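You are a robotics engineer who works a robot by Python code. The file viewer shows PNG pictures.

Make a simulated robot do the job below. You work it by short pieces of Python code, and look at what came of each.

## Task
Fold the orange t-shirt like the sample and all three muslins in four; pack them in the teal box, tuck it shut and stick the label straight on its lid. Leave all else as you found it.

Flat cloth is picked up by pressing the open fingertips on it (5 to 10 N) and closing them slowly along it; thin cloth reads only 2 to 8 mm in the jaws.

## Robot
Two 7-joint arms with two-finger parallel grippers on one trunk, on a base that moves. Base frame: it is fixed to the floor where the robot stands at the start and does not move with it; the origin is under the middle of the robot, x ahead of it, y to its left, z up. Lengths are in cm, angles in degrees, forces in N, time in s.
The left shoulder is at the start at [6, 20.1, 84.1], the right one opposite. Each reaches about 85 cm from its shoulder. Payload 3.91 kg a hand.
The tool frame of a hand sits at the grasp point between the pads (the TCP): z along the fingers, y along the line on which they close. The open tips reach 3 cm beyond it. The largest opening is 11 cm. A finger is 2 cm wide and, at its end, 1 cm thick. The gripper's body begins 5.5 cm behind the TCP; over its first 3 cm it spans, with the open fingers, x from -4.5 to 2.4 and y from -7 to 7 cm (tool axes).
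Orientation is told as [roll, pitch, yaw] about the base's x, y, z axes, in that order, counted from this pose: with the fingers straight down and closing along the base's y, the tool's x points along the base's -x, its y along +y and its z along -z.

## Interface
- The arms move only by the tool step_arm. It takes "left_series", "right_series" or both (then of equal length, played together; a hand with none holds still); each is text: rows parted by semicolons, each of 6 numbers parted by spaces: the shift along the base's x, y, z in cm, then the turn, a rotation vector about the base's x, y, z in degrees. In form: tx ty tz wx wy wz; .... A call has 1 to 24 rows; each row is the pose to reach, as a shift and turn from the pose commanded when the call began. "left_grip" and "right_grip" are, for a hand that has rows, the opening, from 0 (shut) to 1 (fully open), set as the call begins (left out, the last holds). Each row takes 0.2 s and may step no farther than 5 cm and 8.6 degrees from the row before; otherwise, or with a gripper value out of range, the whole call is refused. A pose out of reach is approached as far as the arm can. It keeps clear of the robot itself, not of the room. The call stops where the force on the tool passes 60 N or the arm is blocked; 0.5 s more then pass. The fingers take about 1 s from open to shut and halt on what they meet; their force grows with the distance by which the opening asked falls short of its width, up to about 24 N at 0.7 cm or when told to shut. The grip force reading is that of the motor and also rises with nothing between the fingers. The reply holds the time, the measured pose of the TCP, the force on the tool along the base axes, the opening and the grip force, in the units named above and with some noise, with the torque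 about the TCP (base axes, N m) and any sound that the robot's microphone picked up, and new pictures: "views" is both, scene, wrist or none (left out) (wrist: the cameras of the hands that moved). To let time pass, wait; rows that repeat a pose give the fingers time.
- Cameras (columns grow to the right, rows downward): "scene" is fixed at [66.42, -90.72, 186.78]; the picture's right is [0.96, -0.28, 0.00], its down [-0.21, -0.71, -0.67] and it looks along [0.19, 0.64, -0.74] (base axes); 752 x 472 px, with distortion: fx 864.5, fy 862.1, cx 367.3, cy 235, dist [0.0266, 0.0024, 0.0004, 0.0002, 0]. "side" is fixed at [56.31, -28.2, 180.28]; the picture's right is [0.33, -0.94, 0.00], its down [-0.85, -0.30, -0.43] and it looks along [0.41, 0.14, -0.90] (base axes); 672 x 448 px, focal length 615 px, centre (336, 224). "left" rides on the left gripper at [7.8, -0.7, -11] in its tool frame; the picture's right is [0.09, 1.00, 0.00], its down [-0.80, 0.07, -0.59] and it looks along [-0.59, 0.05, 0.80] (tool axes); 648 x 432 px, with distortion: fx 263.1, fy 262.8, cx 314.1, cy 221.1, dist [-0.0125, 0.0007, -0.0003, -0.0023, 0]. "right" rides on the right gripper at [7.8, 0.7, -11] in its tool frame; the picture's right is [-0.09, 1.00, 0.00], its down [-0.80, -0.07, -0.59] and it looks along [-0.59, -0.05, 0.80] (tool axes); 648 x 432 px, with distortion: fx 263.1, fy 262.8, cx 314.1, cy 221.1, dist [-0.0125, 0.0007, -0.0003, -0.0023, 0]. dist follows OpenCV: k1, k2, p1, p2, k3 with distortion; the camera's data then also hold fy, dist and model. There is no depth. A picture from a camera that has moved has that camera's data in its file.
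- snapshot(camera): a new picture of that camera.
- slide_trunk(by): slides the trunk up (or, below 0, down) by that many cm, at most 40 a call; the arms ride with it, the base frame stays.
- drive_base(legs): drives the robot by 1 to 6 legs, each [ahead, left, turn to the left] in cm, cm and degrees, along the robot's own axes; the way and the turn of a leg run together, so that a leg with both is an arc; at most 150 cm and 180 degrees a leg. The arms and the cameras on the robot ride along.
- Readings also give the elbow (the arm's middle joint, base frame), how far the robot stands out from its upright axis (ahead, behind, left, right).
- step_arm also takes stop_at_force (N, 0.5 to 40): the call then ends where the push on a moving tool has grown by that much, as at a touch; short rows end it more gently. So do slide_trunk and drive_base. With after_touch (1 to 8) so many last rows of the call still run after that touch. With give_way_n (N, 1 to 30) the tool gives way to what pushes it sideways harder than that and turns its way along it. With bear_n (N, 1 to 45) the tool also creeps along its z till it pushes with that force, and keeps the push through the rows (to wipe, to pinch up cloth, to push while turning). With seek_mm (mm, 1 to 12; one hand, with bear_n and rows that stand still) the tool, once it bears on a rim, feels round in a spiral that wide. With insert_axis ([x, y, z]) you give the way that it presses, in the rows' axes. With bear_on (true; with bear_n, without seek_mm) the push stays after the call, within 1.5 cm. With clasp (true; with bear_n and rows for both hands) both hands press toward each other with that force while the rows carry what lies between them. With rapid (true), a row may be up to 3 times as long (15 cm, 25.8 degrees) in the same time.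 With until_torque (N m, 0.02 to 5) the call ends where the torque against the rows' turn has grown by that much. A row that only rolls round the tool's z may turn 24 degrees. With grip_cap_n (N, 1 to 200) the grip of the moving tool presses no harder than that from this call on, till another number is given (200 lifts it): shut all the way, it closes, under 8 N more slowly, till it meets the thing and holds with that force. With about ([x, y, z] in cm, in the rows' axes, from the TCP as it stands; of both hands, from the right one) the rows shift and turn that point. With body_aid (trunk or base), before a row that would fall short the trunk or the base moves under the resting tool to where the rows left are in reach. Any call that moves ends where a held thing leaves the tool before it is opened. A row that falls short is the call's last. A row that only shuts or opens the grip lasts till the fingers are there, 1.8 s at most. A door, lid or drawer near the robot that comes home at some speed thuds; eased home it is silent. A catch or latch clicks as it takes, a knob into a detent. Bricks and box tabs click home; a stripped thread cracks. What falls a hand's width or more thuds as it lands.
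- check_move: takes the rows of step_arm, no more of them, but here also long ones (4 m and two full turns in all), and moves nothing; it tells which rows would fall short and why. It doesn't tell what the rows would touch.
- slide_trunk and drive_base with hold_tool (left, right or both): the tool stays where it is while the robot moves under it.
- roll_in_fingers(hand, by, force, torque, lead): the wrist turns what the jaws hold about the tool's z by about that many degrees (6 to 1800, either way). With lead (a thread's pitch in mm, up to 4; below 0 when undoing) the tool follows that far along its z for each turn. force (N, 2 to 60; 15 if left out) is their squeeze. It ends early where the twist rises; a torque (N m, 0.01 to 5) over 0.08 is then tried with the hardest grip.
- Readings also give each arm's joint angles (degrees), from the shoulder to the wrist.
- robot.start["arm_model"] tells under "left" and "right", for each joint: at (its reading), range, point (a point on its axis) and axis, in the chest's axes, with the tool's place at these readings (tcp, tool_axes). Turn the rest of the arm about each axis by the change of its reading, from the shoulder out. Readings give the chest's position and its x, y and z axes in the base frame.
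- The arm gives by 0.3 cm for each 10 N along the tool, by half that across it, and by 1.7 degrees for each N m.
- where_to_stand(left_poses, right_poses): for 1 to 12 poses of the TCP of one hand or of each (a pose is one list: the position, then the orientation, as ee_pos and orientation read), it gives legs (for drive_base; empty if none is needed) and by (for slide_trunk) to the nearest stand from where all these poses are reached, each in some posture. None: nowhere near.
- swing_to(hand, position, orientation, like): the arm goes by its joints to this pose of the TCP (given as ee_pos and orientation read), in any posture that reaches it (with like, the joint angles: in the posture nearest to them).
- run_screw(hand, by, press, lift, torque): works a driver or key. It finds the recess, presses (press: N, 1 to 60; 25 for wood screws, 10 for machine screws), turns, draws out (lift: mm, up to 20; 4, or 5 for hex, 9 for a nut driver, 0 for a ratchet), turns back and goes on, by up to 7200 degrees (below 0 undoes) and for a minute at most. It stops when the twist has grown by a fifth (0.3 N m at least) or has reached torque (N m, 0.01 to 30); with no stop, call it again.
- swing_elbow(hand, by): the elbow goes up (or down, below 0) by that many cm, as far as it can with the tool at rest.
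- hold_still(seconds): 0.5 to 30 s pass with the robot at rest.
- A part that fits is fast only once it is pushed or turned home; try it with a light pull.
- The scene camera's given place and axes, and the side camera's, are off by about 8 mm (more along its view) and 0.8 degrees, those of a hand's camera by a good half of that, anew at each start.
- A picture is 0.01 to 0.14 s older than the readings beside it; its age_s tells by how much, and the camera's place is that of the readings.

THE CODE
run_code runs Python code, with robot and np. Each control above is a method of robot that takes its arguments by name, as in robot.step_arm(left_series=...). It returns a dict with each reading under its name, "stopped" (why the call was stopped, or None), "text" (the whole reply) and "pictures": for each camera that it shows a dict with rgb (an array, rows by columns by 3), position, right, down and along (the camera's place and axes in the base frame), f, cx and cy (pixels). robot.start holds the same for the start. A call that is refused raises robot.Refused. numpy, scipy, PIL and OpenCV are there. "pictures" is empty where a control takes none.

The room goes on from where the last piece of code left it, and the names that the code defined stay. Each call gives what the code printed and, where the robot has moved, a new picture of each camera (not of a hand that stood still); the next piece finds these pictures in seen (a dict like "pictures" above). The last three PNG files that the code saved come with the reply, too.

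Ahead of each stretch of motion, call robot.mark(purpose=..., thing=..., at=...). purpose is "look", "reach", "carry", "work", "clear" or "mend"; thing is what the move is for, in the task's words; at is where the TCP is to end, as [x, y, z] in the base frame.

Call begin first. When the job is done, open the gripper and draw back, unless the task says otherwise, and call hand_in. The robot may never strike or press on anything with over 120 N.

Request:
begin()

```text
The code runs in /workdir/runs/start0.
clock: 0.0
left_ee_pos: [48.79, 9.21, 96.65]
left_orientation: [0.0, 0.0, 0.0]
left_force: [0.0, 0.0, 0.0]
left_wrist_torque: [0.0, 0.0, 0.0]
left_finger_gap: 11.0
left_finger_force: 0.1
left_joint angles: [-28.0, 29.5, -1.9, 64.2, -17.0, 95.1, 26.0]
left_elbow: [20.7, 22.9, 114.4]
right_ee_pos: [36.47, -25.6, 95.12]
right_orientation: [0.0, 0.1, 0.0]
right_force: [0.0, 0.0, 0.0]
right_wrist_torque: [0.0, 0.0, 0.0]
right_finger_gap: 11.0
right_finger_force: 0.1
right_joint angles: [-7.5, -0.4, 3.2, 94.6, -19.7, 89.7, 11.5]
right_elbow: [5.7, -31.8, 115.9]
trunk travel left (down, up): [-28.5, 30.5]
robot x, y, heading: [0.45, -0.01, 0.1]
stands out: [54.0, 29.0, 30.0, 38.0]
chest position: [0.13, -0.04, 84.1]
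chest axes: [[1.0, 0.0, -0.0015], [0.0, 1.0, 0.0004], [0.0015, -0.0004, 1.0]]
at 0 s; pictures: scene, right, left, side
```

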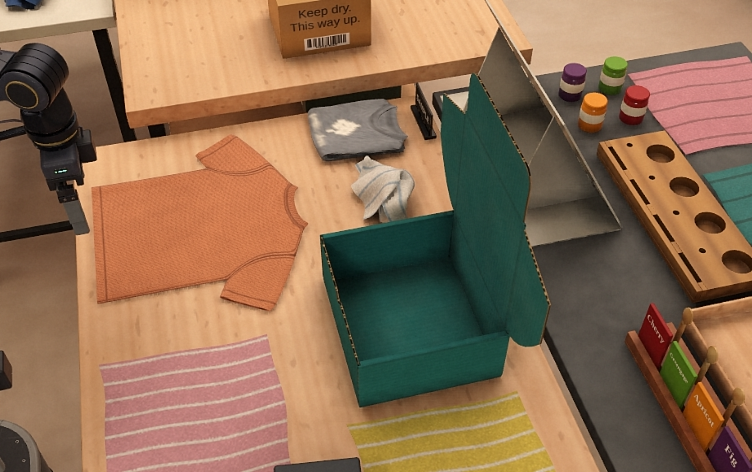

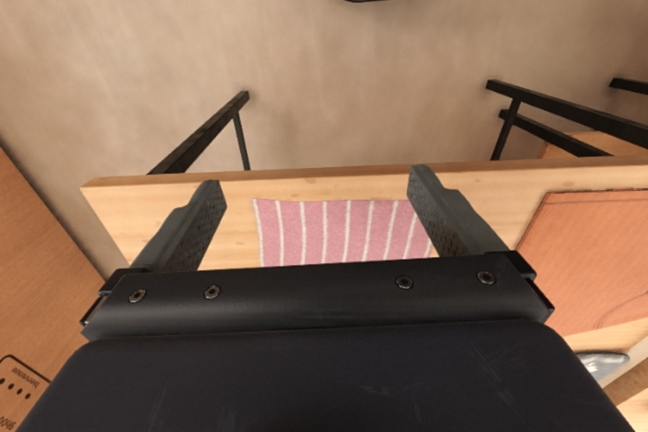

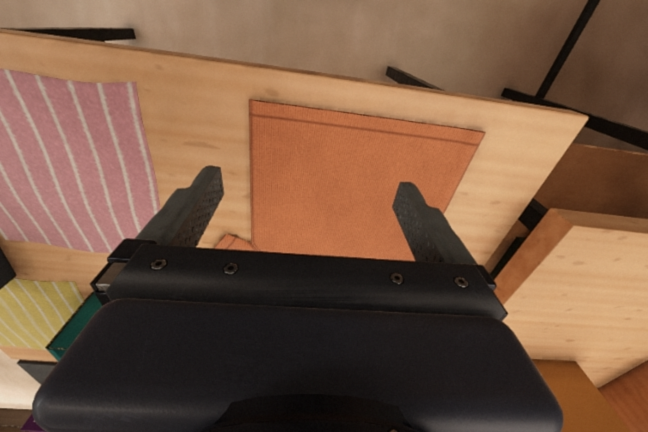

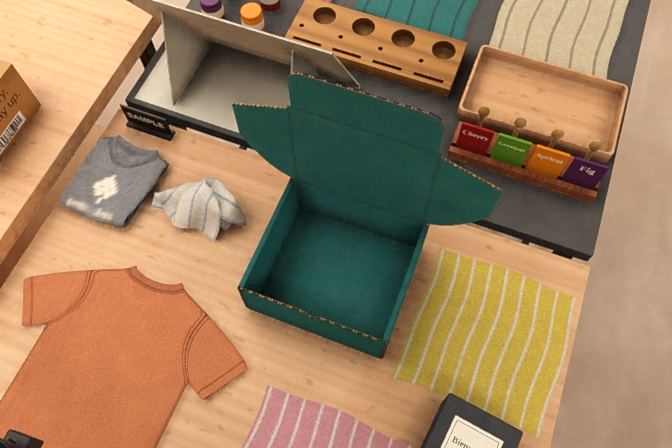

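```python
import cv2, numpy as np
from PIL import Image
S=robot.start
print(S.keys())
for k,p in S['pictures'].items():
    print(k,{a:(b if a!='rgb' else b.shape) for a,b in p.items()})
print(S['arm_model'])
print(S['text'])
def save(name,rgb,scale=2,box=None):
    im=rgb
    if box: im=rgb[box[1]:box[3],box[0]:box[2]]
    im=cv2.resize(im,None,fx=scale,fy=scale,interpolation=cv2.INTER_CUBIC)
    Image.fromarray(im).save(name)
save('scene2.png',S['pictures']['scene']['rgb'])
save('side2.png',S['pictures']['side']['rgb'],2.2)
```

```text
dict_keys(['stopped', 'text', 'clock', 'left_ee_pos', 'left_orientation', 'left_force', 'left_wrist_torque', 'left_finger_gap', 'left_finger_force', 'left_joint angles', 'left_elbow', 'right_ee_pos', 'right_orientation', 'right_force', 'right_wrist_torque', 'right_finger_gap', 'right_finger_force', 'right_joint angles', 'right_elbow', 'trunk travel left (down, up)', 'robot x, y, heading', 'stands out', 'chest position', 'chest axes', 'pictures', 'arm_model'])
scene {'position': array([ 66.42, -90.72, 186.78]), 'right': array([ 0.9601, -0.2796,  0.    ]), 'down': array([-0.2072, -0.7116, -0.6713]), 'along': array([ 0.1877,  0.6445, -0.7412]), 'f': 864.5, 'cx': 367.3, 'cy': 235.0, 'fy': 862.1, 'dist': array([0.0266, 0.0024, 0.0004, 0.0002, 0.    ]), 'model': 'radial', 'age_s': 0.102, 'rgb': (472, 752, 3)}
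right {'position': array([ 28.63, -24.77, 106.13]), 'right': array([ 8.820e-02,  9.961e-01, -5.000e-04]), 'down': array([ 0.8022, -0.0708,  0.593 ]), 'along': array([ 0.5906, -0.0527, -0.8052]), 'f': 263.1, 'cx': 314.1, 'cy': 221.1, 'fy': 262.8, 'dist': array([-0.0125,  0.0007, -0.0003, -0.0023,  0.    ]), 'model': 'radial', 'age_s': 0.04, 'rgb': (432, 648, 3)}
left {'position': array([ 40.88,   8.45, 107.58]), 'right': array([-8.850e-02,  9.961e-01, -3.000e-04]), 'down': array([0.8014, 0.0714, 0.5939]), 'along': array([ 0.5916,  0.0523, -0.8046]), 'f': 263.1, 'cx': 314.1, 'cy': 221.1, 'fy': 262.8, 'dist': array([-0.0125,  0.0007, -0.0003, -0.0023,  0.    ]), 'model': 'radial', 'age_s': 0.053, 'rgb': (432, 648, 3)}
side {'position': array([ 56.31, -28.2 , 180.28]), 'right': array([ 0.3286, -0.9445,  0.    ]), 'down': array([-0.852 , -0.2965, -0.4315]), 'along': array([ 0.4075,  0.1418, -0.9021]), 'f': 615.4, 'cx': 336.0, 'cy': 224.0, 'age_s': 0.08, 'rgb': (448, 672, 3)}
{'left': {'at': [-28.0, 29.52, -1.95, 64.24, -17.04, 95.12, 26.04], 'range': [[-129.0, 129.0], [-84.0, 118.0], [-147.0, 147.0], [2.0, 152.0], [-164.0, 164.0], [-115.0, 115.0], [-172.0, 172.0]], 'point': [[5.89, 14.65, -15.09], [5.87, 20.18, 0.02], [10.27, 21.0, 9.12], [20.53, 22.93, 30.35], [29.46, 18.57, 31.27], [48.45, 9.3, 33.21], [48.47, 9.3, 26.21]], 'axis': [[-0.0014, 0.3433, 0.9392], [0.4699, 0.8293, -0.3024], [-0.4337, -0.0815, -0.8974], [0.4435, 0.8476, -0.2913], [-0.8949, 0.4368, -0.0915], [0.4386, 0.8987, 0.0006], [-0.0023, 0.0005, 1.0]], 'slides': [False, False, False, False, False, False, False], 'tcp': [48.5, 9.29, 12.71], 'tool_axes': [[-1.0, -0.0004, -0.0023], [-0.0004, 1.0, -0.0005], [0.0023, -0.0005, -1.0]]}, 'right': {'at': [-7.46, -0.43, 3.23, 94.6, -19.66, 89.73, 11.49], 'range': [[-129.0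, 129.0], [-84.0, 118.0], [-147.0, 147.0], [2.0, 152.0], [-164.0, 164.0], [-115.0, 115.0], [-172.0, 172.0]], 'point': [[5.89, -14.59, -15.08], [5.87, -20.1, 0.04], [5.78, -23.59, 9.56], [5.57, -31.71, 31.78], [15.36, -29.73, 31.75], [36.15, -25.51, 31.67], [36.16, -25.51, 24.67]], 'axis': [[0.0014, 0.3425, -0.9395], [-0.1304, 0.9316, 0.3394], [-0.0088, -0.3434, 0.9392], [-0.1861, 0.9233, 0.3359], [0.98, 0.1988, -0.0035], [-0.1988, 0.98, -0.0007], [0.0012, -0.0004, -1.0]], 'slides': [False, False, False, False, False, False, False], 'tcp': [36.17, -25.52, 11.17], 'tool_axes': [[-1.0, 0.0004, -0.0012], [0.0004, 1.0, -0.0004], [0.0012, -0.0004, -1.0]]}}
clock: 0.0
left_ee_pos: [48.79, 9.21, 96.65]
left_orientation: [0.0, 0.0, 0.0]
left_force: [0.0, 0.0, 0.0]
left_wrist_torque: [0.0, 0.0, 0.0]
left_finger_gap: 11.0
left_finger_force: 0.1
left_joint angles: [-28.0, 29.5, -1.9, 64.2, -17.0, 95.1, 26.0]
left_elbow: [20.7, 22.9, 114.4]
right_ee_pos: [36.47, -25.6, 95.12]
right_orientation: [0.0, 0.1, 0.0]
right_force: [0.0, 0.0, 0.0]
right_wrist_torque: [0.0, 0.0, 0.0]
right_finger_gap: 11.0
right_finger_force: 0.1
right_joint angles: [-7.5, -0.4, 3.2, 94.6, -19.7, 89.7, 11.5]
right_elbow: [5.7, -31.8, 115.9]
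trunk travel left (down, up): [-28.5, 30.5]
robot x, y, heading: [0.45, -0.01, 0.1]
stands out: [54.0, 29.0, 30.0, 38.0]
chest position: [0.13, -0.04, 84.1]
chest axes: [[1.0, 0.0, -0.0015], [0.0, 1.0, 0.0004], [0.0015, -0.0004, 1.0]]
at 0 s; pictures: scene2.png, side2.png
```

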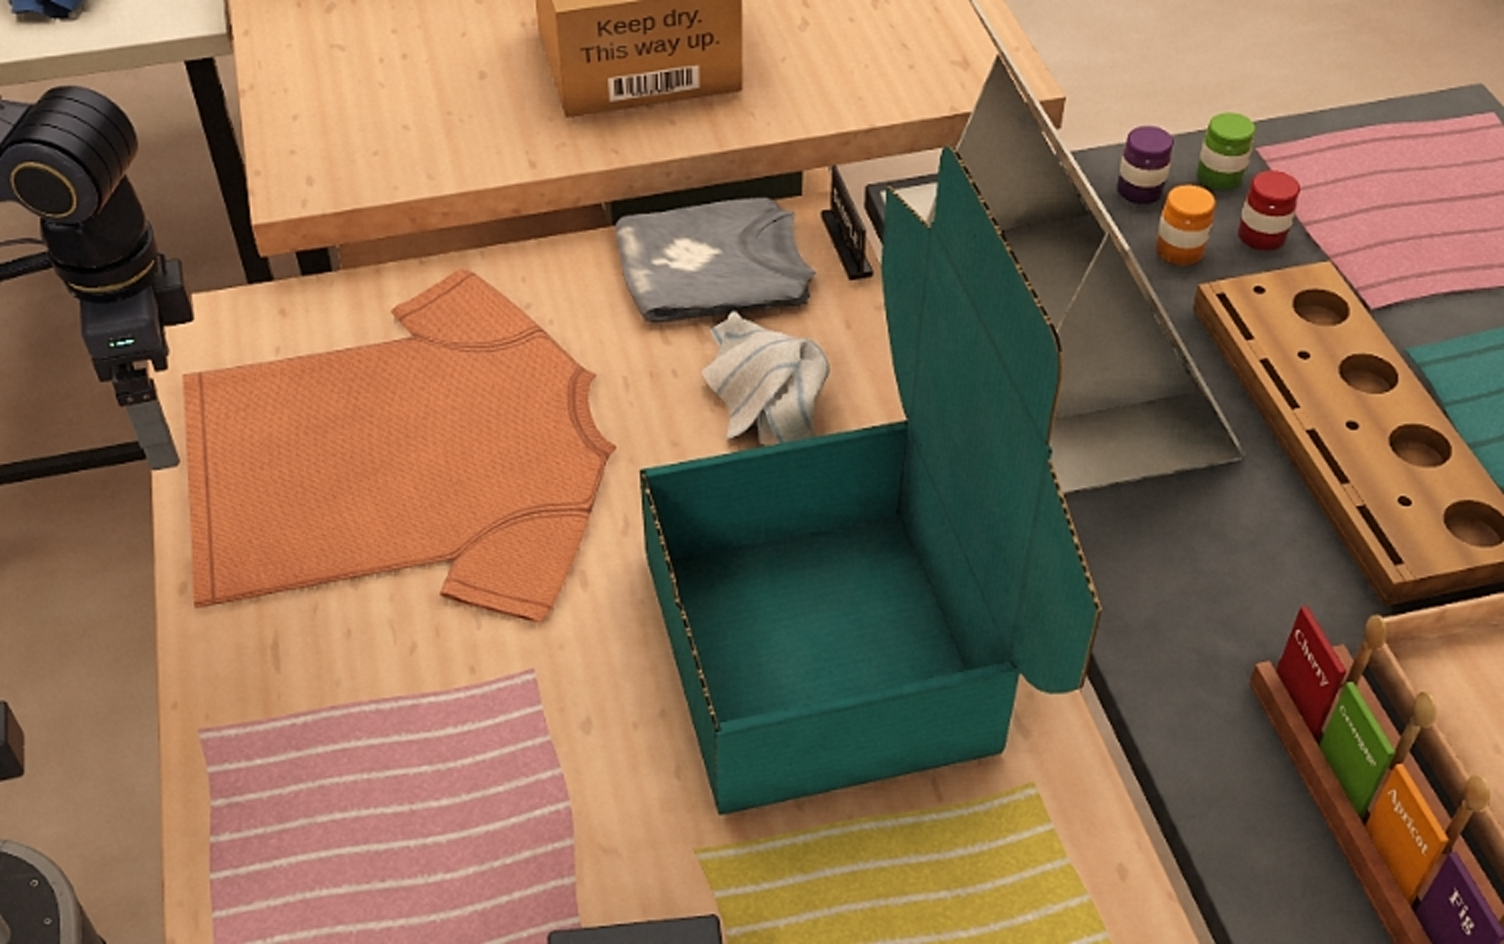

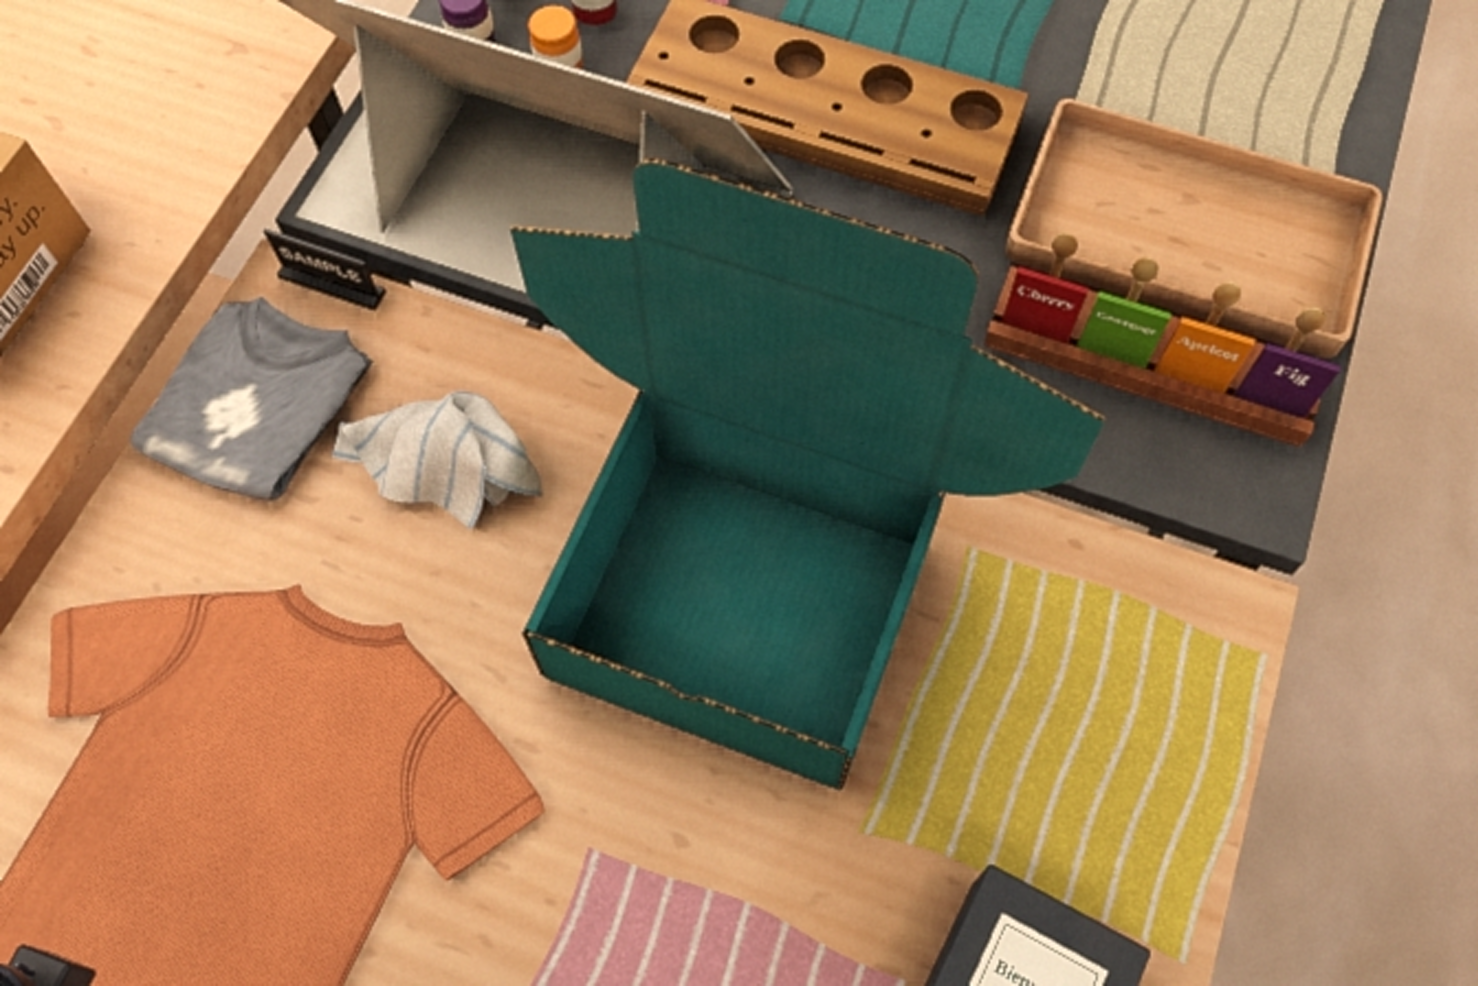

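```python
def ray(p,u,v):
    f=p['f'];fy=p.get('fy',f)
    if 'dist' in p and p['dist'] is not None:
        K=np.array([[f,0,p['cx']],[0,fy,p['cy']],[0,0,1.]])
        x,y=cv2.undistortPoints(np.array([[[u,v]]],float),K,np.array(p['dist'],float))[0,0]
    else: x,y=(u-p['cx'])/f,(v-p['cy'])/fy
    d=np.array(p['right'])*x+np.array(p['down'])*y+np.array(p['along'])
    return np.array(p['position'],float),d/np.linalg.norm(d)
def onz(p,u,v,z):
    o,d=ray(p,u,v); return o+d*(z-o[2])/d[2]
def proj(p,P):
    P=np.atleast_2d(np.array(P,float))-p['position']
    c=np.stack([P@p['right'],P@p['down'],P@p['along']],1)
    f=p['f'];fy=p.get('fy',f)
    K=np.array([[f,0,p['cx']],[0,fy,p['cy']],[0,0,1.]])
    d=np.array(p['dist'],float) if p.get('dist') is not None else np.zeros(5)
    return cv2.projectPoints(c,np.zeros(3),np.zeros(3),K,d)[0][:,0]
def tri(*obs):
    A=np.zeros((3,3));b=np.zeros(3);R=[]
    for p,u,v in obs:
        o,d=ray(p,u,v);M=np.eye(3)-np.outer(d,d);A+=M;b+=M@o;R.append((o,M))
    X=np.linalg.solve(A,b)
    return X,[round(float(np.linalg.norm(M@(X-o))),2) for o,M in R]
np.set_printoptions(precision=2,suppress=True,linewidth=150)
P0=S['pictures'];sc=P0['scene'];sd=P0['side']
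def a2(u,v,s): return ((u+.5)/s-.5,(v+.5)/s-.5)
pairs={'neckL':((595,374),(299,585)),'neckR':((615,450),(403,624)),'slvL_top':((467,269),(52,612)),'slvL_bot':((391,312),(50,716)),
'slvR_top':((544,620),(543,807)),'slvR_bot':((441,594),(451,878)),'pitR':((457,556),(414,844)),'pitL':((414,336),(102,714)),
'pinkFL':((535,670),(591,848)),'yelNL':((696,849),(864,831)),'yelFL':((1034,784),(972,548)),
'boxNLtop':((642,470),(526,633)),'boxNRtop':((717,728),(848,752)),'boxNRbot':((720,813),(840,788)),'boxFRtop':((1016,665),(941,495)),'boxFLtop':((906,421),(640,393)),
'flapLtip':((889,187),(513,229)),'flapRtip':((1100,608),(1104,416)),'lidL':((931,226),(637,235)),'lidR':((1049,450),(972,346)),
'sampNR':((648,320),(276,499)),'sampFR':((815,272),(371,362))}
for k,(a,b) in pairs.items():
    print(k,*tri((sc,*a2(*a,2)),(sd,*a2(*b,2.2))))
save('r2.png',P0['right']['rgb'],2);save('l2.png',P0['left']['rgb'],2)
```

```text
neckL [84.56 20.21 75.9 ] [1.01, 1.01]
neckR [84.18 10.54 75.93] [0.92, 0.92]
slvL_top [76.01 38.93 74.89] [1.09, 1.09]
slvL_bot [68.01 33.49 76.2 ] [1.01, 1.01]
slvR_top [74.2  -6.17 76.27] [1.04, 1.04]
slvR_bot [66.84 -1.99 77.27] [0.95, 0.95]
pitR [68.51  1.83 76.84] [1.21, 1.21]
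pitL [69.54 29.78 76.04] [1.03, 1.03]
pinkFL [ 72.51 -10.84  76.4 ] [1.03, 1.03]
yelNL [ 80.3  -29.97  77.26] [1.0, 1.0]
yelFL [105.58 -31.67  77.02] [0.95, 0.95]
boxNLtop [83.74 -2.3  86.99] [1.01, 1.01]
boxNRtop [ 82.81 -27.14  87.48] [0.93, 0.93]
boxNRbot [ 82.9  -27.29  76.66] [0.93, 0.93]
boxFRtop [104.36 -27.93  87.25] [1.01, 1.01]
boxFLtop [105.48  -2.77  86.52] [0.96, 0.96]
flapLtip [106.01   5.75 103.53] [0.87, 0.87]
flapRtip [104.25 -36.35 104.5 ] [0.78, 0.78]
lidL [105.44  -4.03 107.75] [0.76, 0.76]
lidR [104.22 -27.02 108.49] [1.0, 1.0]
sampNR [90.97 25.7  75.99] [1.0, 1.0]
sampFR [105.15  22.21  80.45] [2.14, 2.14]
at 0 s; pictures: r2.png, l2.png
```

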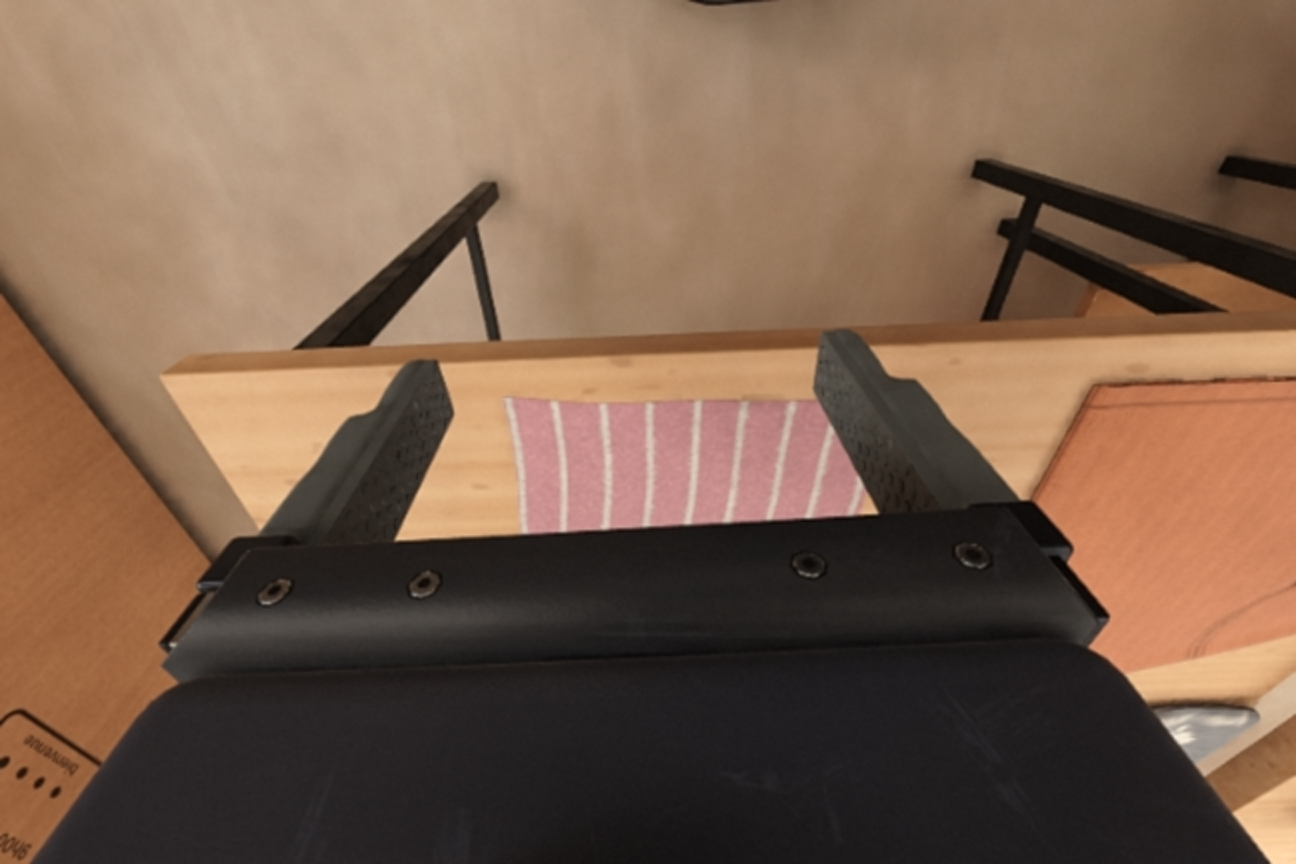

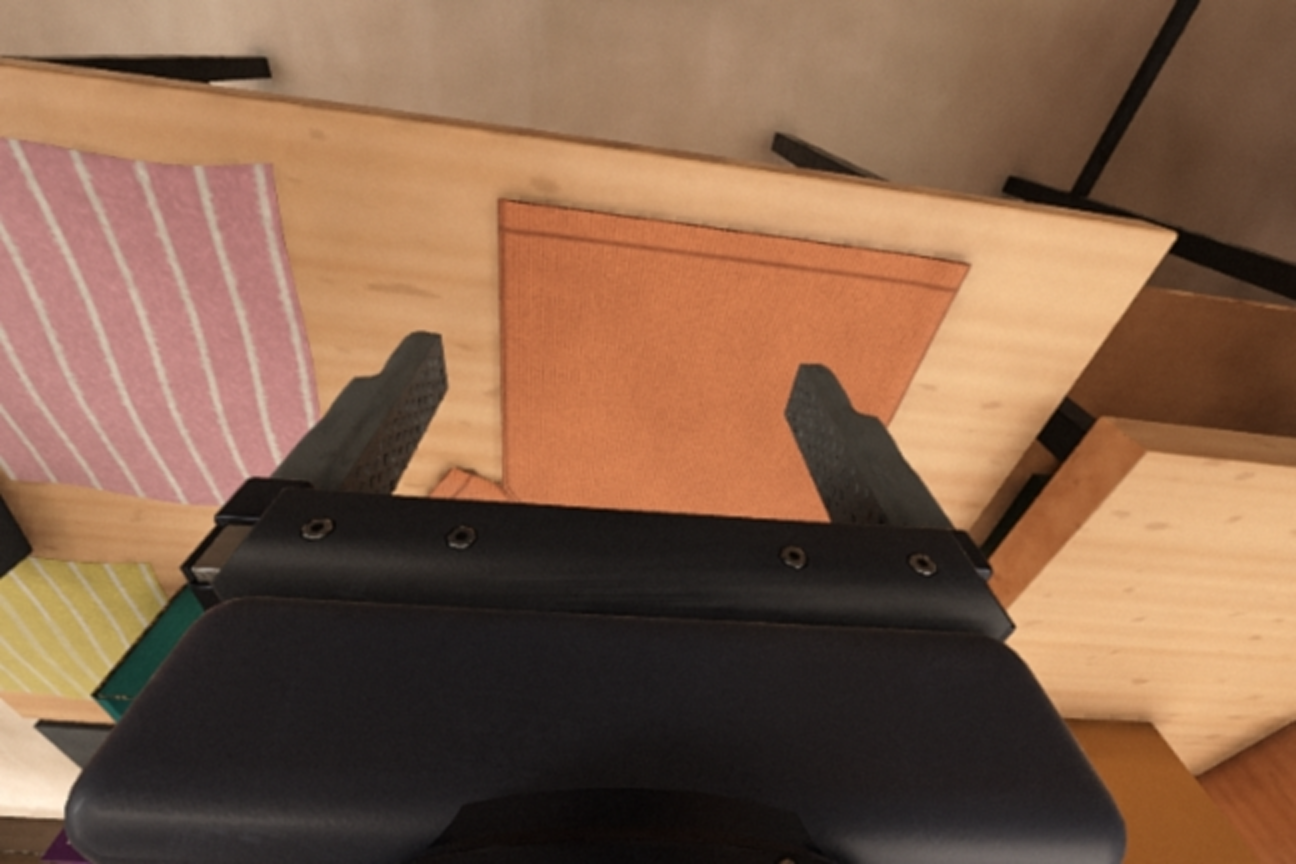

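```python
from scipy.optimize import least_squares
from scipy.spatial.transform import Rotation as Rot
def adj(p,x):
    q=dict(p);R=Rot.from_rotvec(np.radians(x[3:6])).as_matrix()
    q['position']=np.array(p['position'])+x[:3]
    for k in('right','down','along'): q[k]=R@np.array(p[k])
    return q
OBS={}
for k,(a,b) in pairs.items():
    if k in('sampFR','sampNR'):continue
    OBS[k]=[('scene',a2(*a,2)),('side',a2(*b,2.2))]
OBS['hemL']=[('scene',a2(184,374,2)),('left',a2(969,264,2))]
OBS['hemR']=[('scene',a2(195,606,2)),('left',a2(499,199,2)),('right',a2(1094,384,2))]
OBS['pinkNL']=[('scene',a2(200,729,2)),('left',a2(273,164,2))]
OBS['tabNL']=[('scene',a2(193,295,2)),('left',a2(1176,232,2))]
OBS['slvR_bot'].append(('left',a2(456,467,2)))
OBS['boxNRtop'].append(('left',a2(93,694,2)))
flat=['neckL','neckR','slvL_top','slvL_bot','slvR_top','slvR_bot','pitR','pitL','pinkFL','yelNL','yelFL','hemL','hemR','pinkNL','tabNL','boxNRbot']
names=list(OBS);cams=['scene','side','left','right']
X0=np.array([tri(*[(P0[c],*uv) for c,uv in OBS[n]])[0] for n in names])
def res(x):
    C={c:adj(P0[c],x[6*i:6*i+6]) for i,c in enumerate(cams)}
    zt=x[24];X=x[25:].reshape(-1,3);r=[]
    for n,Xi in zip(names,X):
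        for c,uv in OBS[n]: r+=list((proj(C[c],Xi)[0]-uv)/0.8)
        if n in flat: r.append((Xi[2]-zt-(0 if n in('tabNL','boxNRbot') else .25))/0.15)
    for i,c in enumerate(cams):
        s=1 if i<2 else .55
        r+=list(x[6*i:6*i+3]/(0.6*s))+list(x[6*i+3:6*i+6]/(0.6*s))
    return np.array(r)
sol=least_squares(res,np.r_[np.zeros(24),76,X0.ravel()],loss='soft_l1')
print(sol.x[:24].reshape(4,6),sol.x[24],sol.cost)
for n,Xi in zip(names,sol.x[25:].reshape(-1,3)):print(n,Xi)
CX={c:sol.x[6*i:6*i+6] for i,c in enumerate(cams)}
ZT=sol.x[24]
def fix(p,name): return adj(p,CX[name])
def top(p,z,x0=35,x1=120,y0=-65,y1=50,s=10,grid=True):
    # picture: up=+x, left=+y
    xs=np.arange(x1,x0,-1/s);ys=np.arange(y1,y0,-1/s)
    Y,X=np.meshgrid(ys,xs)
    Pn=np.stack([X.ravel(),Y.ravel(),np.full(X.size,z)],1)-p['position']
    c=np.stack([Pn@p['right'],Pn@p['down'],Pn@p['along']],1)
    a=c[:,0]/c[:,2];b=c[:,1]/c[:,2]
    d=p.get('dist');
    if d is not None:
        r2=a*a+b*b;k=1+d[0]*r2+d[1]*r2*r2
        a,b=a*k+2*d[2]*a*b+d[3]*(r2+2*a*a),b*k+d[2]*(r2+2*b*b)+2*d[3]*a*b
    u=a*p['f']+p['cx'];v=b*p.get('fy',p['f'])+p['cy']
    u[c[:,2]<=0]=-1
    im=cv2.remap(p['rgb'],u.reshape(X.shape).astype('f4'),v.reshape(X.shape).astype('f4'),cv2.INTER_CUBIC)
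    if grid:
        ov=im.copy()
        for x in range(int(np.ceil(x0/5)*5),int(x1)+1,5):
            r=int(round((x1-x)*s));cv2.line(ov,(0,r),(im.shape[1],r),(0,0,255) if x%10==0 else (255,255,255),1)
        for y in range(int(np.ceil(y0/5)*5),int(y1)+1,5):
            r=int(round((y1-y)*s));cv2.line(ov,(r,0),(r,im.shape[0]),(0,0,255) if y%10==0 else (255,255,255),1)
        im=cv2.addWeighted(im,.72,ov,.28,0)
        for x in range(int(np.ceil(x0/5)*5),int(x1)+1,5): cv2.putText(im,str(x),(2,int((x1-x)*s)-2),0,.42,(0,255,255),1)
        for y in range(int(np.ceil(y0/5)*5),int(y1)+1,5): cv2.putText(im,str(y),(int((y1-y)*s)+2,12),0,.42,(0,255,255),1)
    return im
Image.fromarray(top(fix(sc,'scene'),ZT+.2,s=12)).save('t1.png')
Image.fromarray(top(fix(sd,'side'),ZT+.2,s=12)).save('t2.png')
```

```text
[[-0.45 -0.26 -0.39  0.21  0.3   0.2 ]
 [ 0.46  0.17 -0.16  0.   -0.18 -0.01]
 [-0.07  0.31  0.68  0.2   0.13  0.1 ]
 [ 0.07 -0.26 -0.17 -0.2   0.02 -0.1 ]] 77.15558772688537 46.914159488085645
neckL [83.9  19.33 77.4 ]
neckR [83.54  9.82 77.38]
slvL_top [75.31 37.03 77.35]
slvL_bot [67.61 32.61 77.43]
slvR_top [73.79 -6.52 77.35]
slvR_bot [66.62 -1.87 77.44]
pitR [68.21  1.67 77.42]
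pitL [69.11 28.85 77.41]
pinkFL [ 72.14 -11.1   77.35]
yelNL [ 79.99 -29.85  77.47]
yelFL [105.07 -31.54  77.46]
boxNLtop [83.25 -2.62 87.83]
boxNRtop [ 82.37 -27.22  88.07]
boxNRbot [ 82.52 -27.26  77.17]
boxFRtop [103.79 -27.91  87.88]
boxFLtop [104.66  -3.17  87.58]
flapLtip [105.06   5.09 104.6 ]
flapRtip [103.74 -36.24 104.84]
lidL [104.61  -4.44 108.58]
lidR [103.74 -26.96 108.92]
hemL [48.58 29.67 77.44]
hemR [47.57  2.46 77.48]
pinkNL [46.96 -9.34 77.31]
tabNL [45.91 41.35 77.1 ]
at 0 s; pictures: t1.png, t2.png
```

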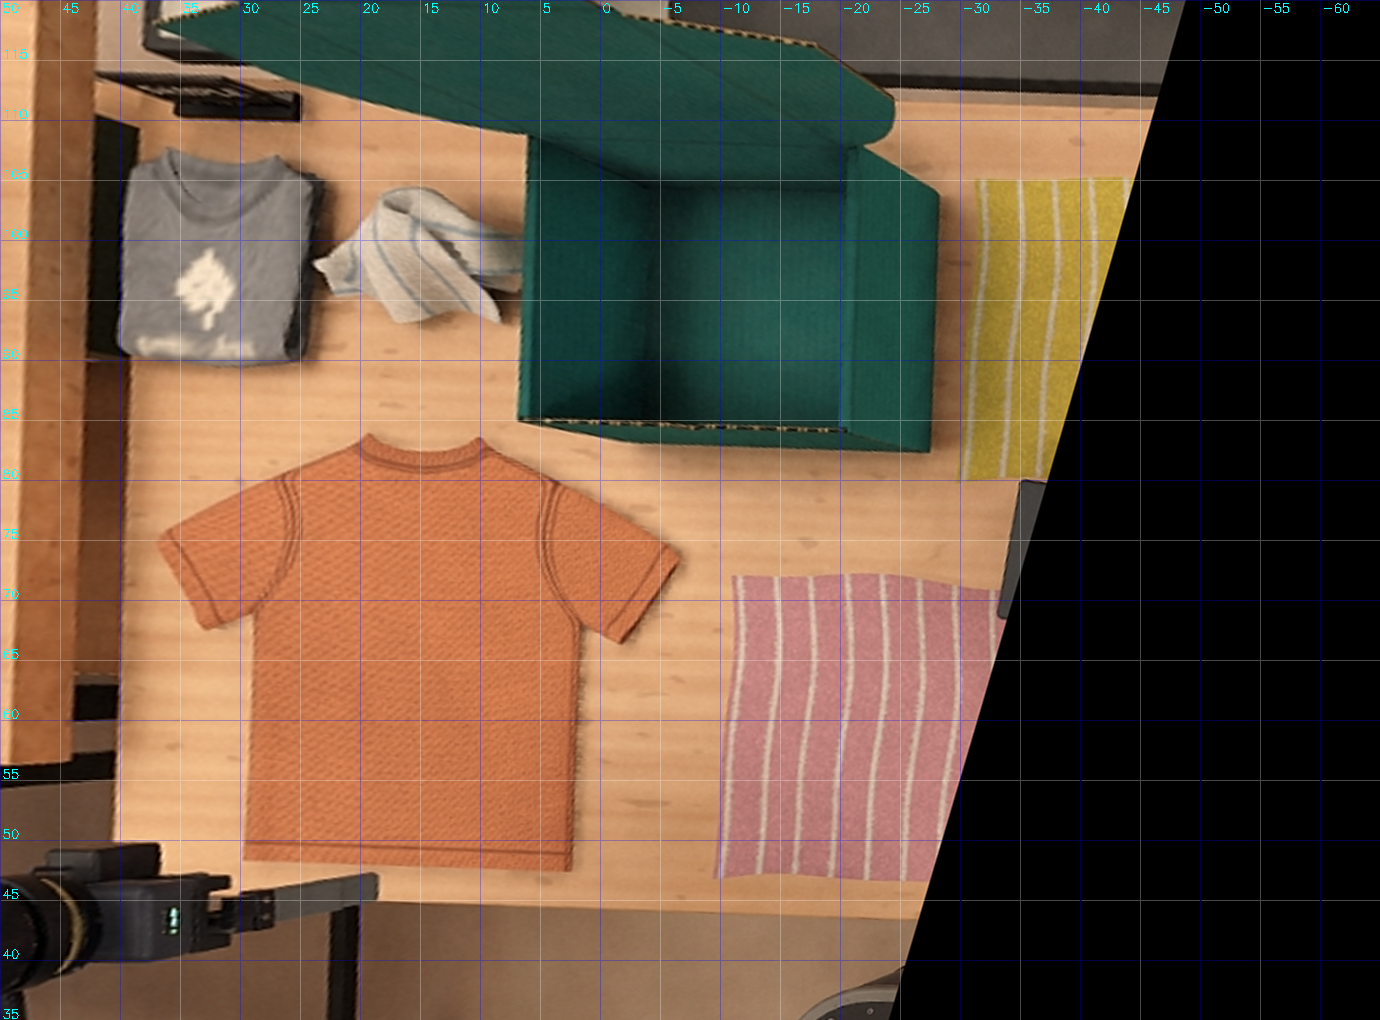

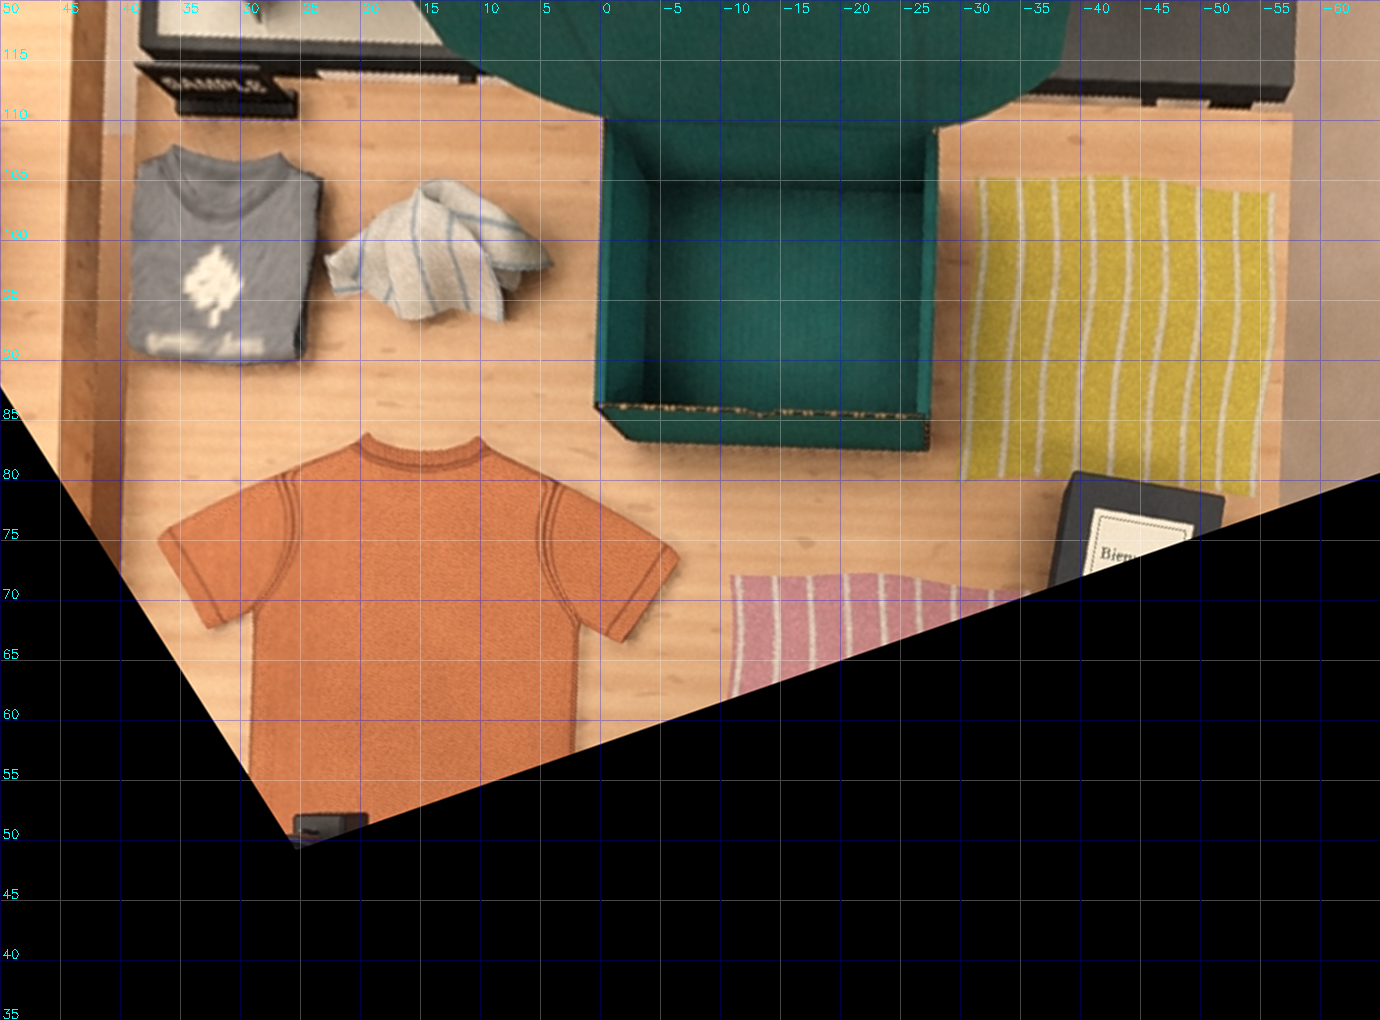

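```python
R0=fix(P0['right'],'right');L0=fix(P0['left'],'left')
for n,uv in {'footR':(490,185),'footL':(980,168),'legL_junction':(1032,203),'legR_junction':(472,232),'foot3':(1003,228),'foot4':(1225,165)}.items():
    print(n,onz(R0,*a2(*uv,2),2))
for z in(5,15,25,35): print('base front',z,onz(R0,*a2(740,6,2),z))
print('tabNR',onz(R0,*a2(160,375,2),ZT),'pinkNR',onz(R0,*a2(504,397,2),ZT))
for n,uv in {'a':(270,68),'b':(778,142),'c':(1008,186)}.items(): print(n,onz(L0,*a2(*uv,2),2))
def crop(p,box,s): 
    return cv2.resize(p['rgb'][box[1]:box[3],box[0]:box[2]],None,fx=s,fy=s,interpolation=cv2.INTER_CUBIC)
def avg(cam,n=6):
    ps=[robot.snapshot(camera=cam) for _ in range(n)]
    ps=[p['pictures'][cam] if 'pictures' in p else p for p in ps]
    q=dict(ps[-1]);q['rgb']=np.mean([p['rgb'].astype('f4') for p in ps],0).round().astype('u1');return q
sc0=avg('scene');sd0=avg('side')
Image.fromarray(crop(sc0,(270,80,450,235),7)).save('c1.png')
Image.fromarray(crop(sd0,(50,120,260,300),6)).save('c2.png')
Image.fromarray(crop(sd0,(220,60,520,370),4)).save('c3.png')
```

```text
footR [ 45.06 -52.03   2.  ]
footL [49.76 35.68  2.  ]
legL_junction [56.54 47.12  2.  ]
legR_junction [ 52.79 -57.45   2.  ]
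foot3 [60.67 43.14  2.  ]
foot4 [52.73 79.91  2.  ]
base front 5 [23.81 -8.25  5.  ]
base front 15 [24.3  -9.91 15.  ]
base front 25 [ 24.78 -11.57  25.  ]
base front 35 [ 25.26 -13.24  35.  ]
tabNR [ 42.02 -55.78  77.16] pinkNR [ 45.5  -34.67  77.16]
a [ 47.26 -49.53   2.  ]
b [50.26 36.66  2.  ]
c [53.11 81.47  2.  ]
at 0 s; pictures: c1.png, c2.png, c3.png
```

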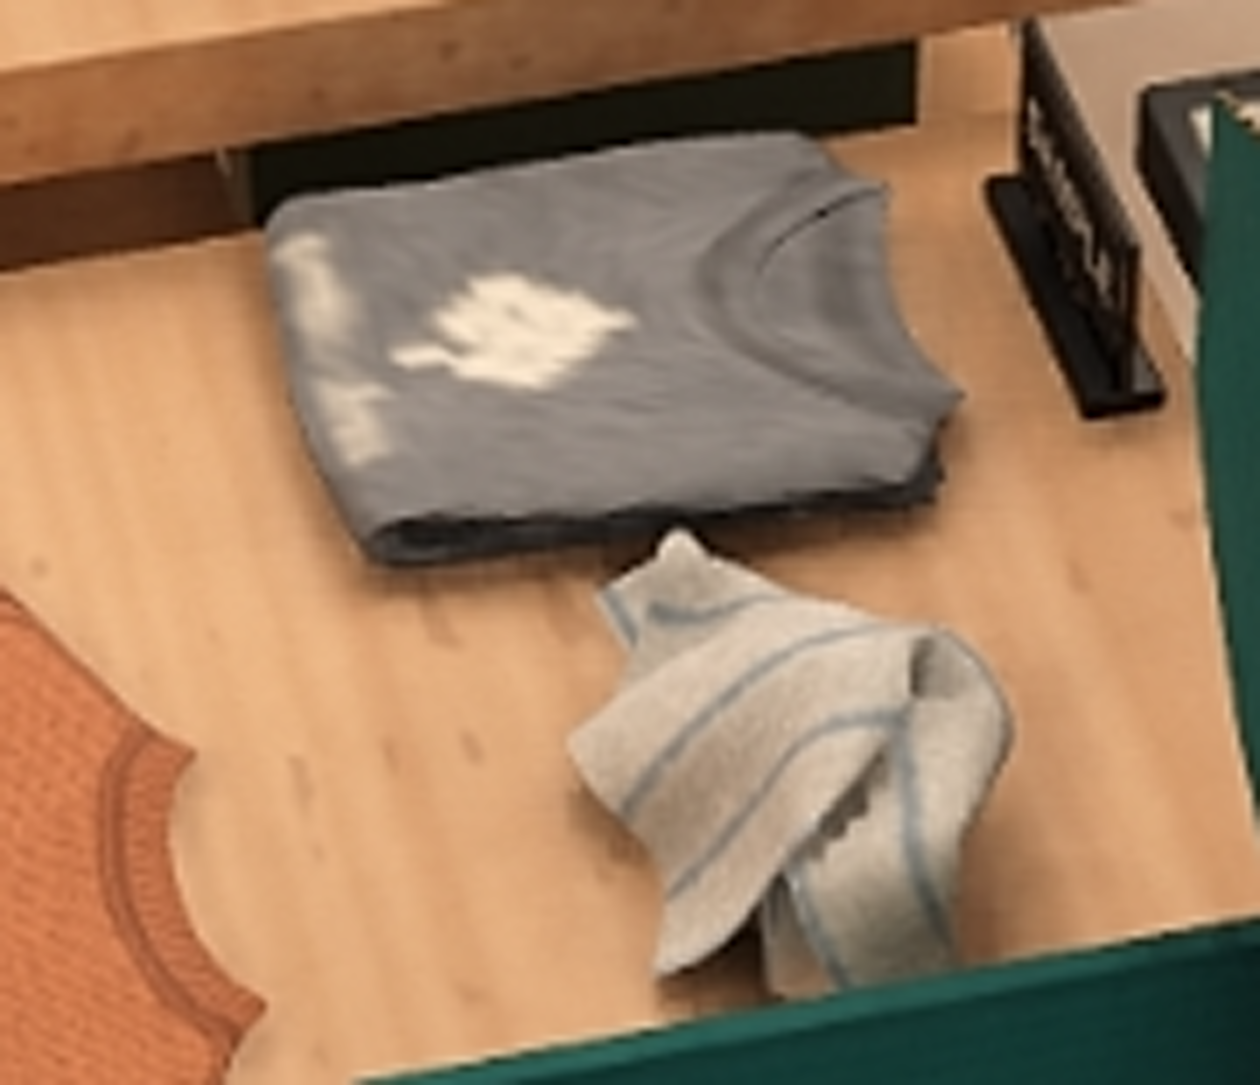

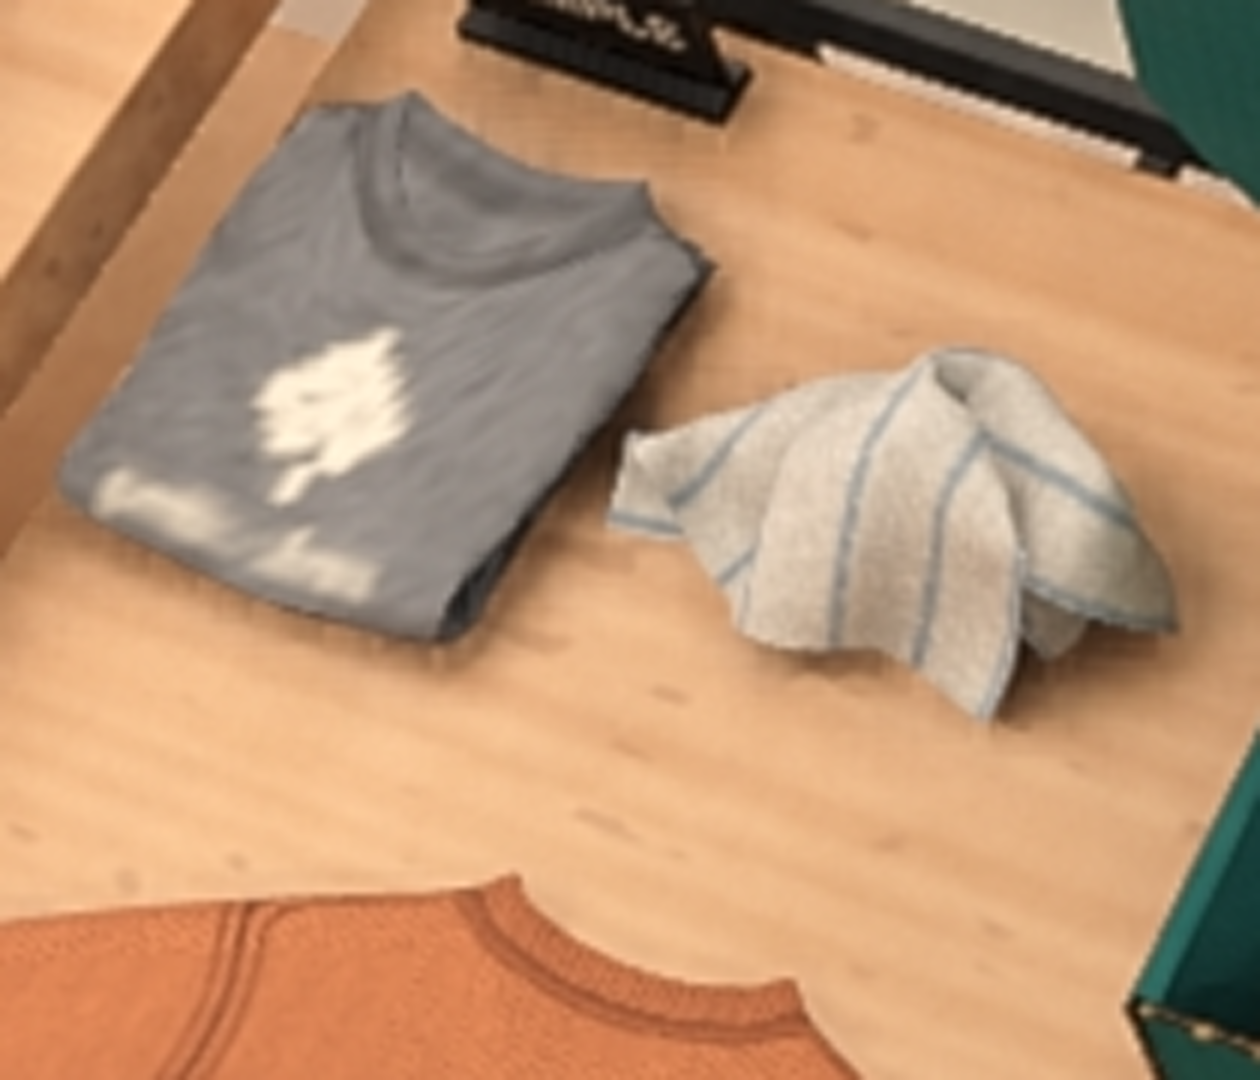

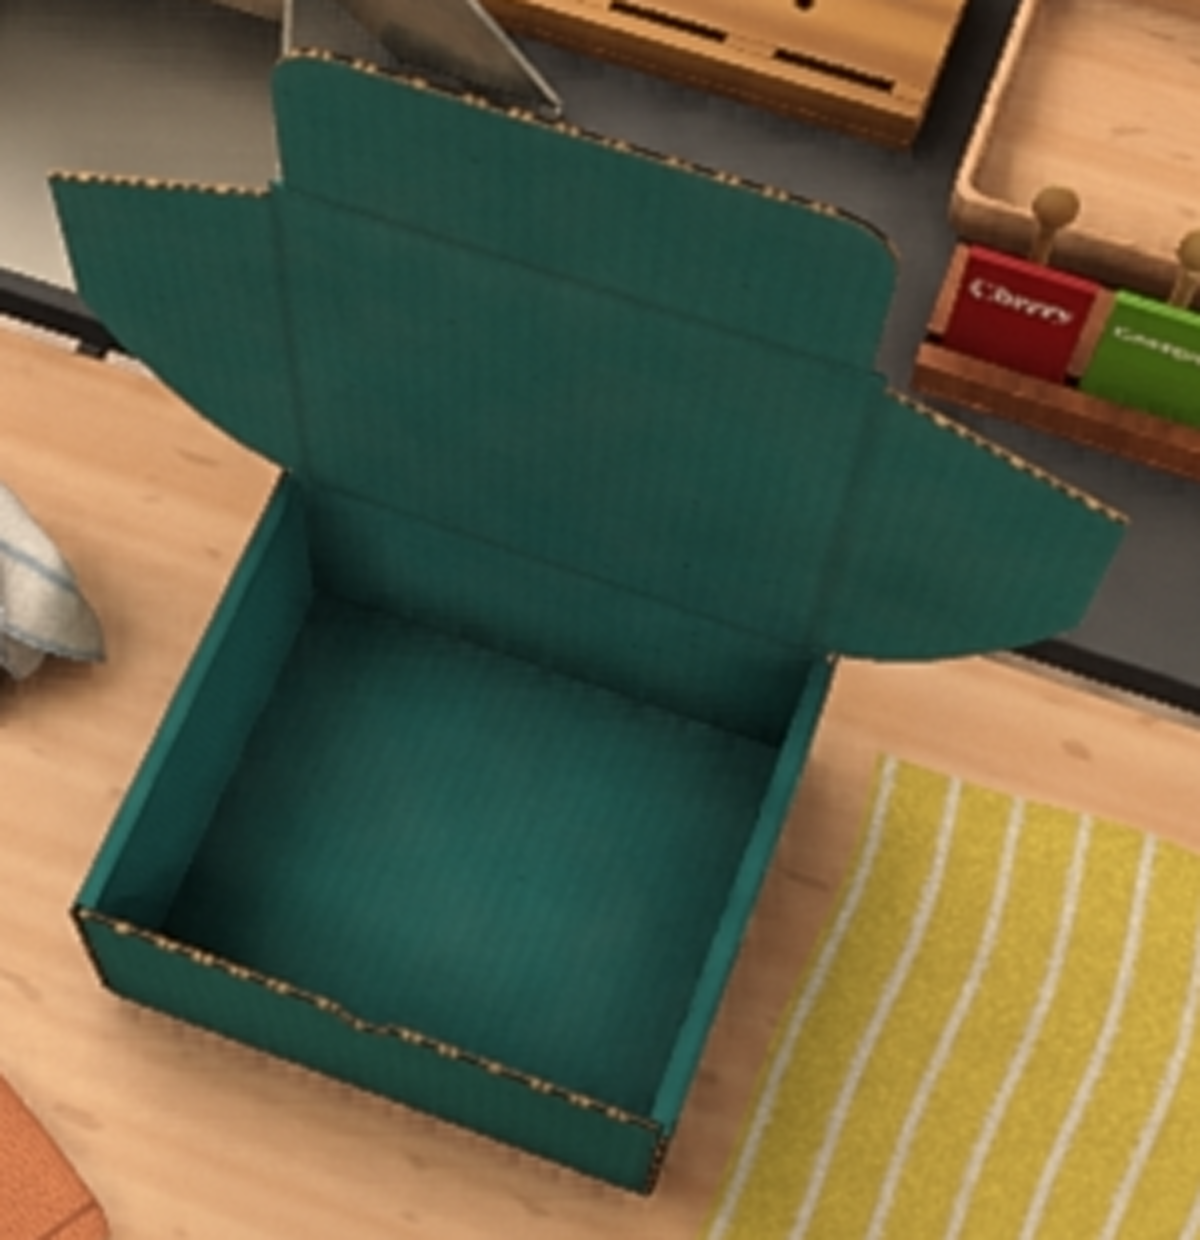

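```python
SC=fix(sc0,'scene');SD=fix(sd0,'side')
def c1(u,v): return (270+(u+.5)/7-.5,80+(v+.5)/7-.5)
def c2(u,v): return (50+(u+.5)/6-.5,120+(v+.5)/6-.5)
for n,(a,b) in {'neckL':((886,188),(415,92)),'neckR':((962,396),(645,183)),'NRtop':((385,525),(450,590)),'NL':((268,222),(62,470)),'shL':((805,135),(305,105)),'shR':((925,470),(700,255)),
  'w_cornerN':((660,974),(988,721)),'w_L1':((677,531),(630,432)),'w_L2':((596,596),(609,524)),'w_peak':((915,640),(932,362)),'w_n':((570,742),(742,635))}.items():
    print(n,*tri((SC,*c1(*a)),(SD,*c2(*b))))
print('nb table near corner top',*tri((SC,*a2(256,228,2)),(L0,*a2(1148,451,2))))
print('nb table far corner top',*tri((SC,*a2(1064,98,2)),(SD,*a2(337,35,2.2))))
print('keepdry corner',*tri((SC,*a2(743,90,2)),(SD,*a2(90,232,2.2))))
print('label block FL',*tri((SC,*a2(719,917,2)),(SD,*a2(992,867,2.2))))
AM=S['arm_model']
def fk(h,q):
    m=AM[h];R=np.eye(3);t=np.zeros(3);pts=[];axs=[]
    for i in range(7):
        a=np.array(m['axis'][i]);a/=np.linalg.norm(a);p=np.array(m['point'][i])
        pts.append(R@p+t);axs.append(R@a)
        Ri=Rot.from_rotvec(a*np.radians(q[i]-m['at'][i])).as_matrix()
        t=R@(p-Ri@p)+t;R=R@Ri
    return R@np.array(m['tcp'])+t,R@np.array(m['tool_axes']).T,np.array(pts),np.array(axs)
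for h in('left','right'):
    p,R,pts,ax=fk(h,AM[h]['at']);print(h,np.linalg.norm(pts[3]-pts[1]),np.linalg.norm(pts[5]-pts[3]),np.linalg.norm(p-pts[5]))
    for q4 in(2,10,20,30): 
        q=np.array(AM[h]['at']);q[3]=q4;pts=fk(h,q)[2];print(q4,np.linalg.norm(pts[5]-pts[1]))
```

```text
neckL [107.39  34.84  78.32] [0.08, 0.08]
neckR [106.91  26.37  77.87] [0.09, 0.09]
NRtop [90.74 24.61 79.16] [0.45, 0.45]
NL [90.79 38.34 78.46] [0.41, 0.41]
shL [106.09  38.43  77.7 ] [0.04, 0.04]
shR [104.82  23.22  78.39] [0.04, 0.04]
w_cornerN [93.12  8.02 77.71] [0.01, 0.01]
w_L1 [97.72 21.93 79.28] [0.19, 0.19]
w_L2 [95.45 22.09 77.32] [0.09, 0.09]
w_peak [101.24  12.48  83.09] [0.28, 0.28]
w_n [93.08 16.14 78.15] [0.04, 0.04]
nb table near corner top [57.1  42.2  82.78] [0.36, 0.36]
nb table far corner top [138.23  42.44  79.39] [0.97, 0.97]
keepdry corner [106.56  49.79  82.66] [0.07, 0.07]
label block FL [ 79.11 -38.89  84.42] [0.12, 0.12]
left 33.79921596723806 31.200687492425548 20.50006341453606
2 64.99017074481308
10 64.75371301721684
20 64.01550954784778
30 62.790938820585914
right 33.798072430243714 31.202379716938257 20.500012195118323
2 64.99052963939666
10 64.75330937982041
20 64.01415439835903
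30 62.78864072979005
at 0 s; pictures: none, as the robot has not moved
```

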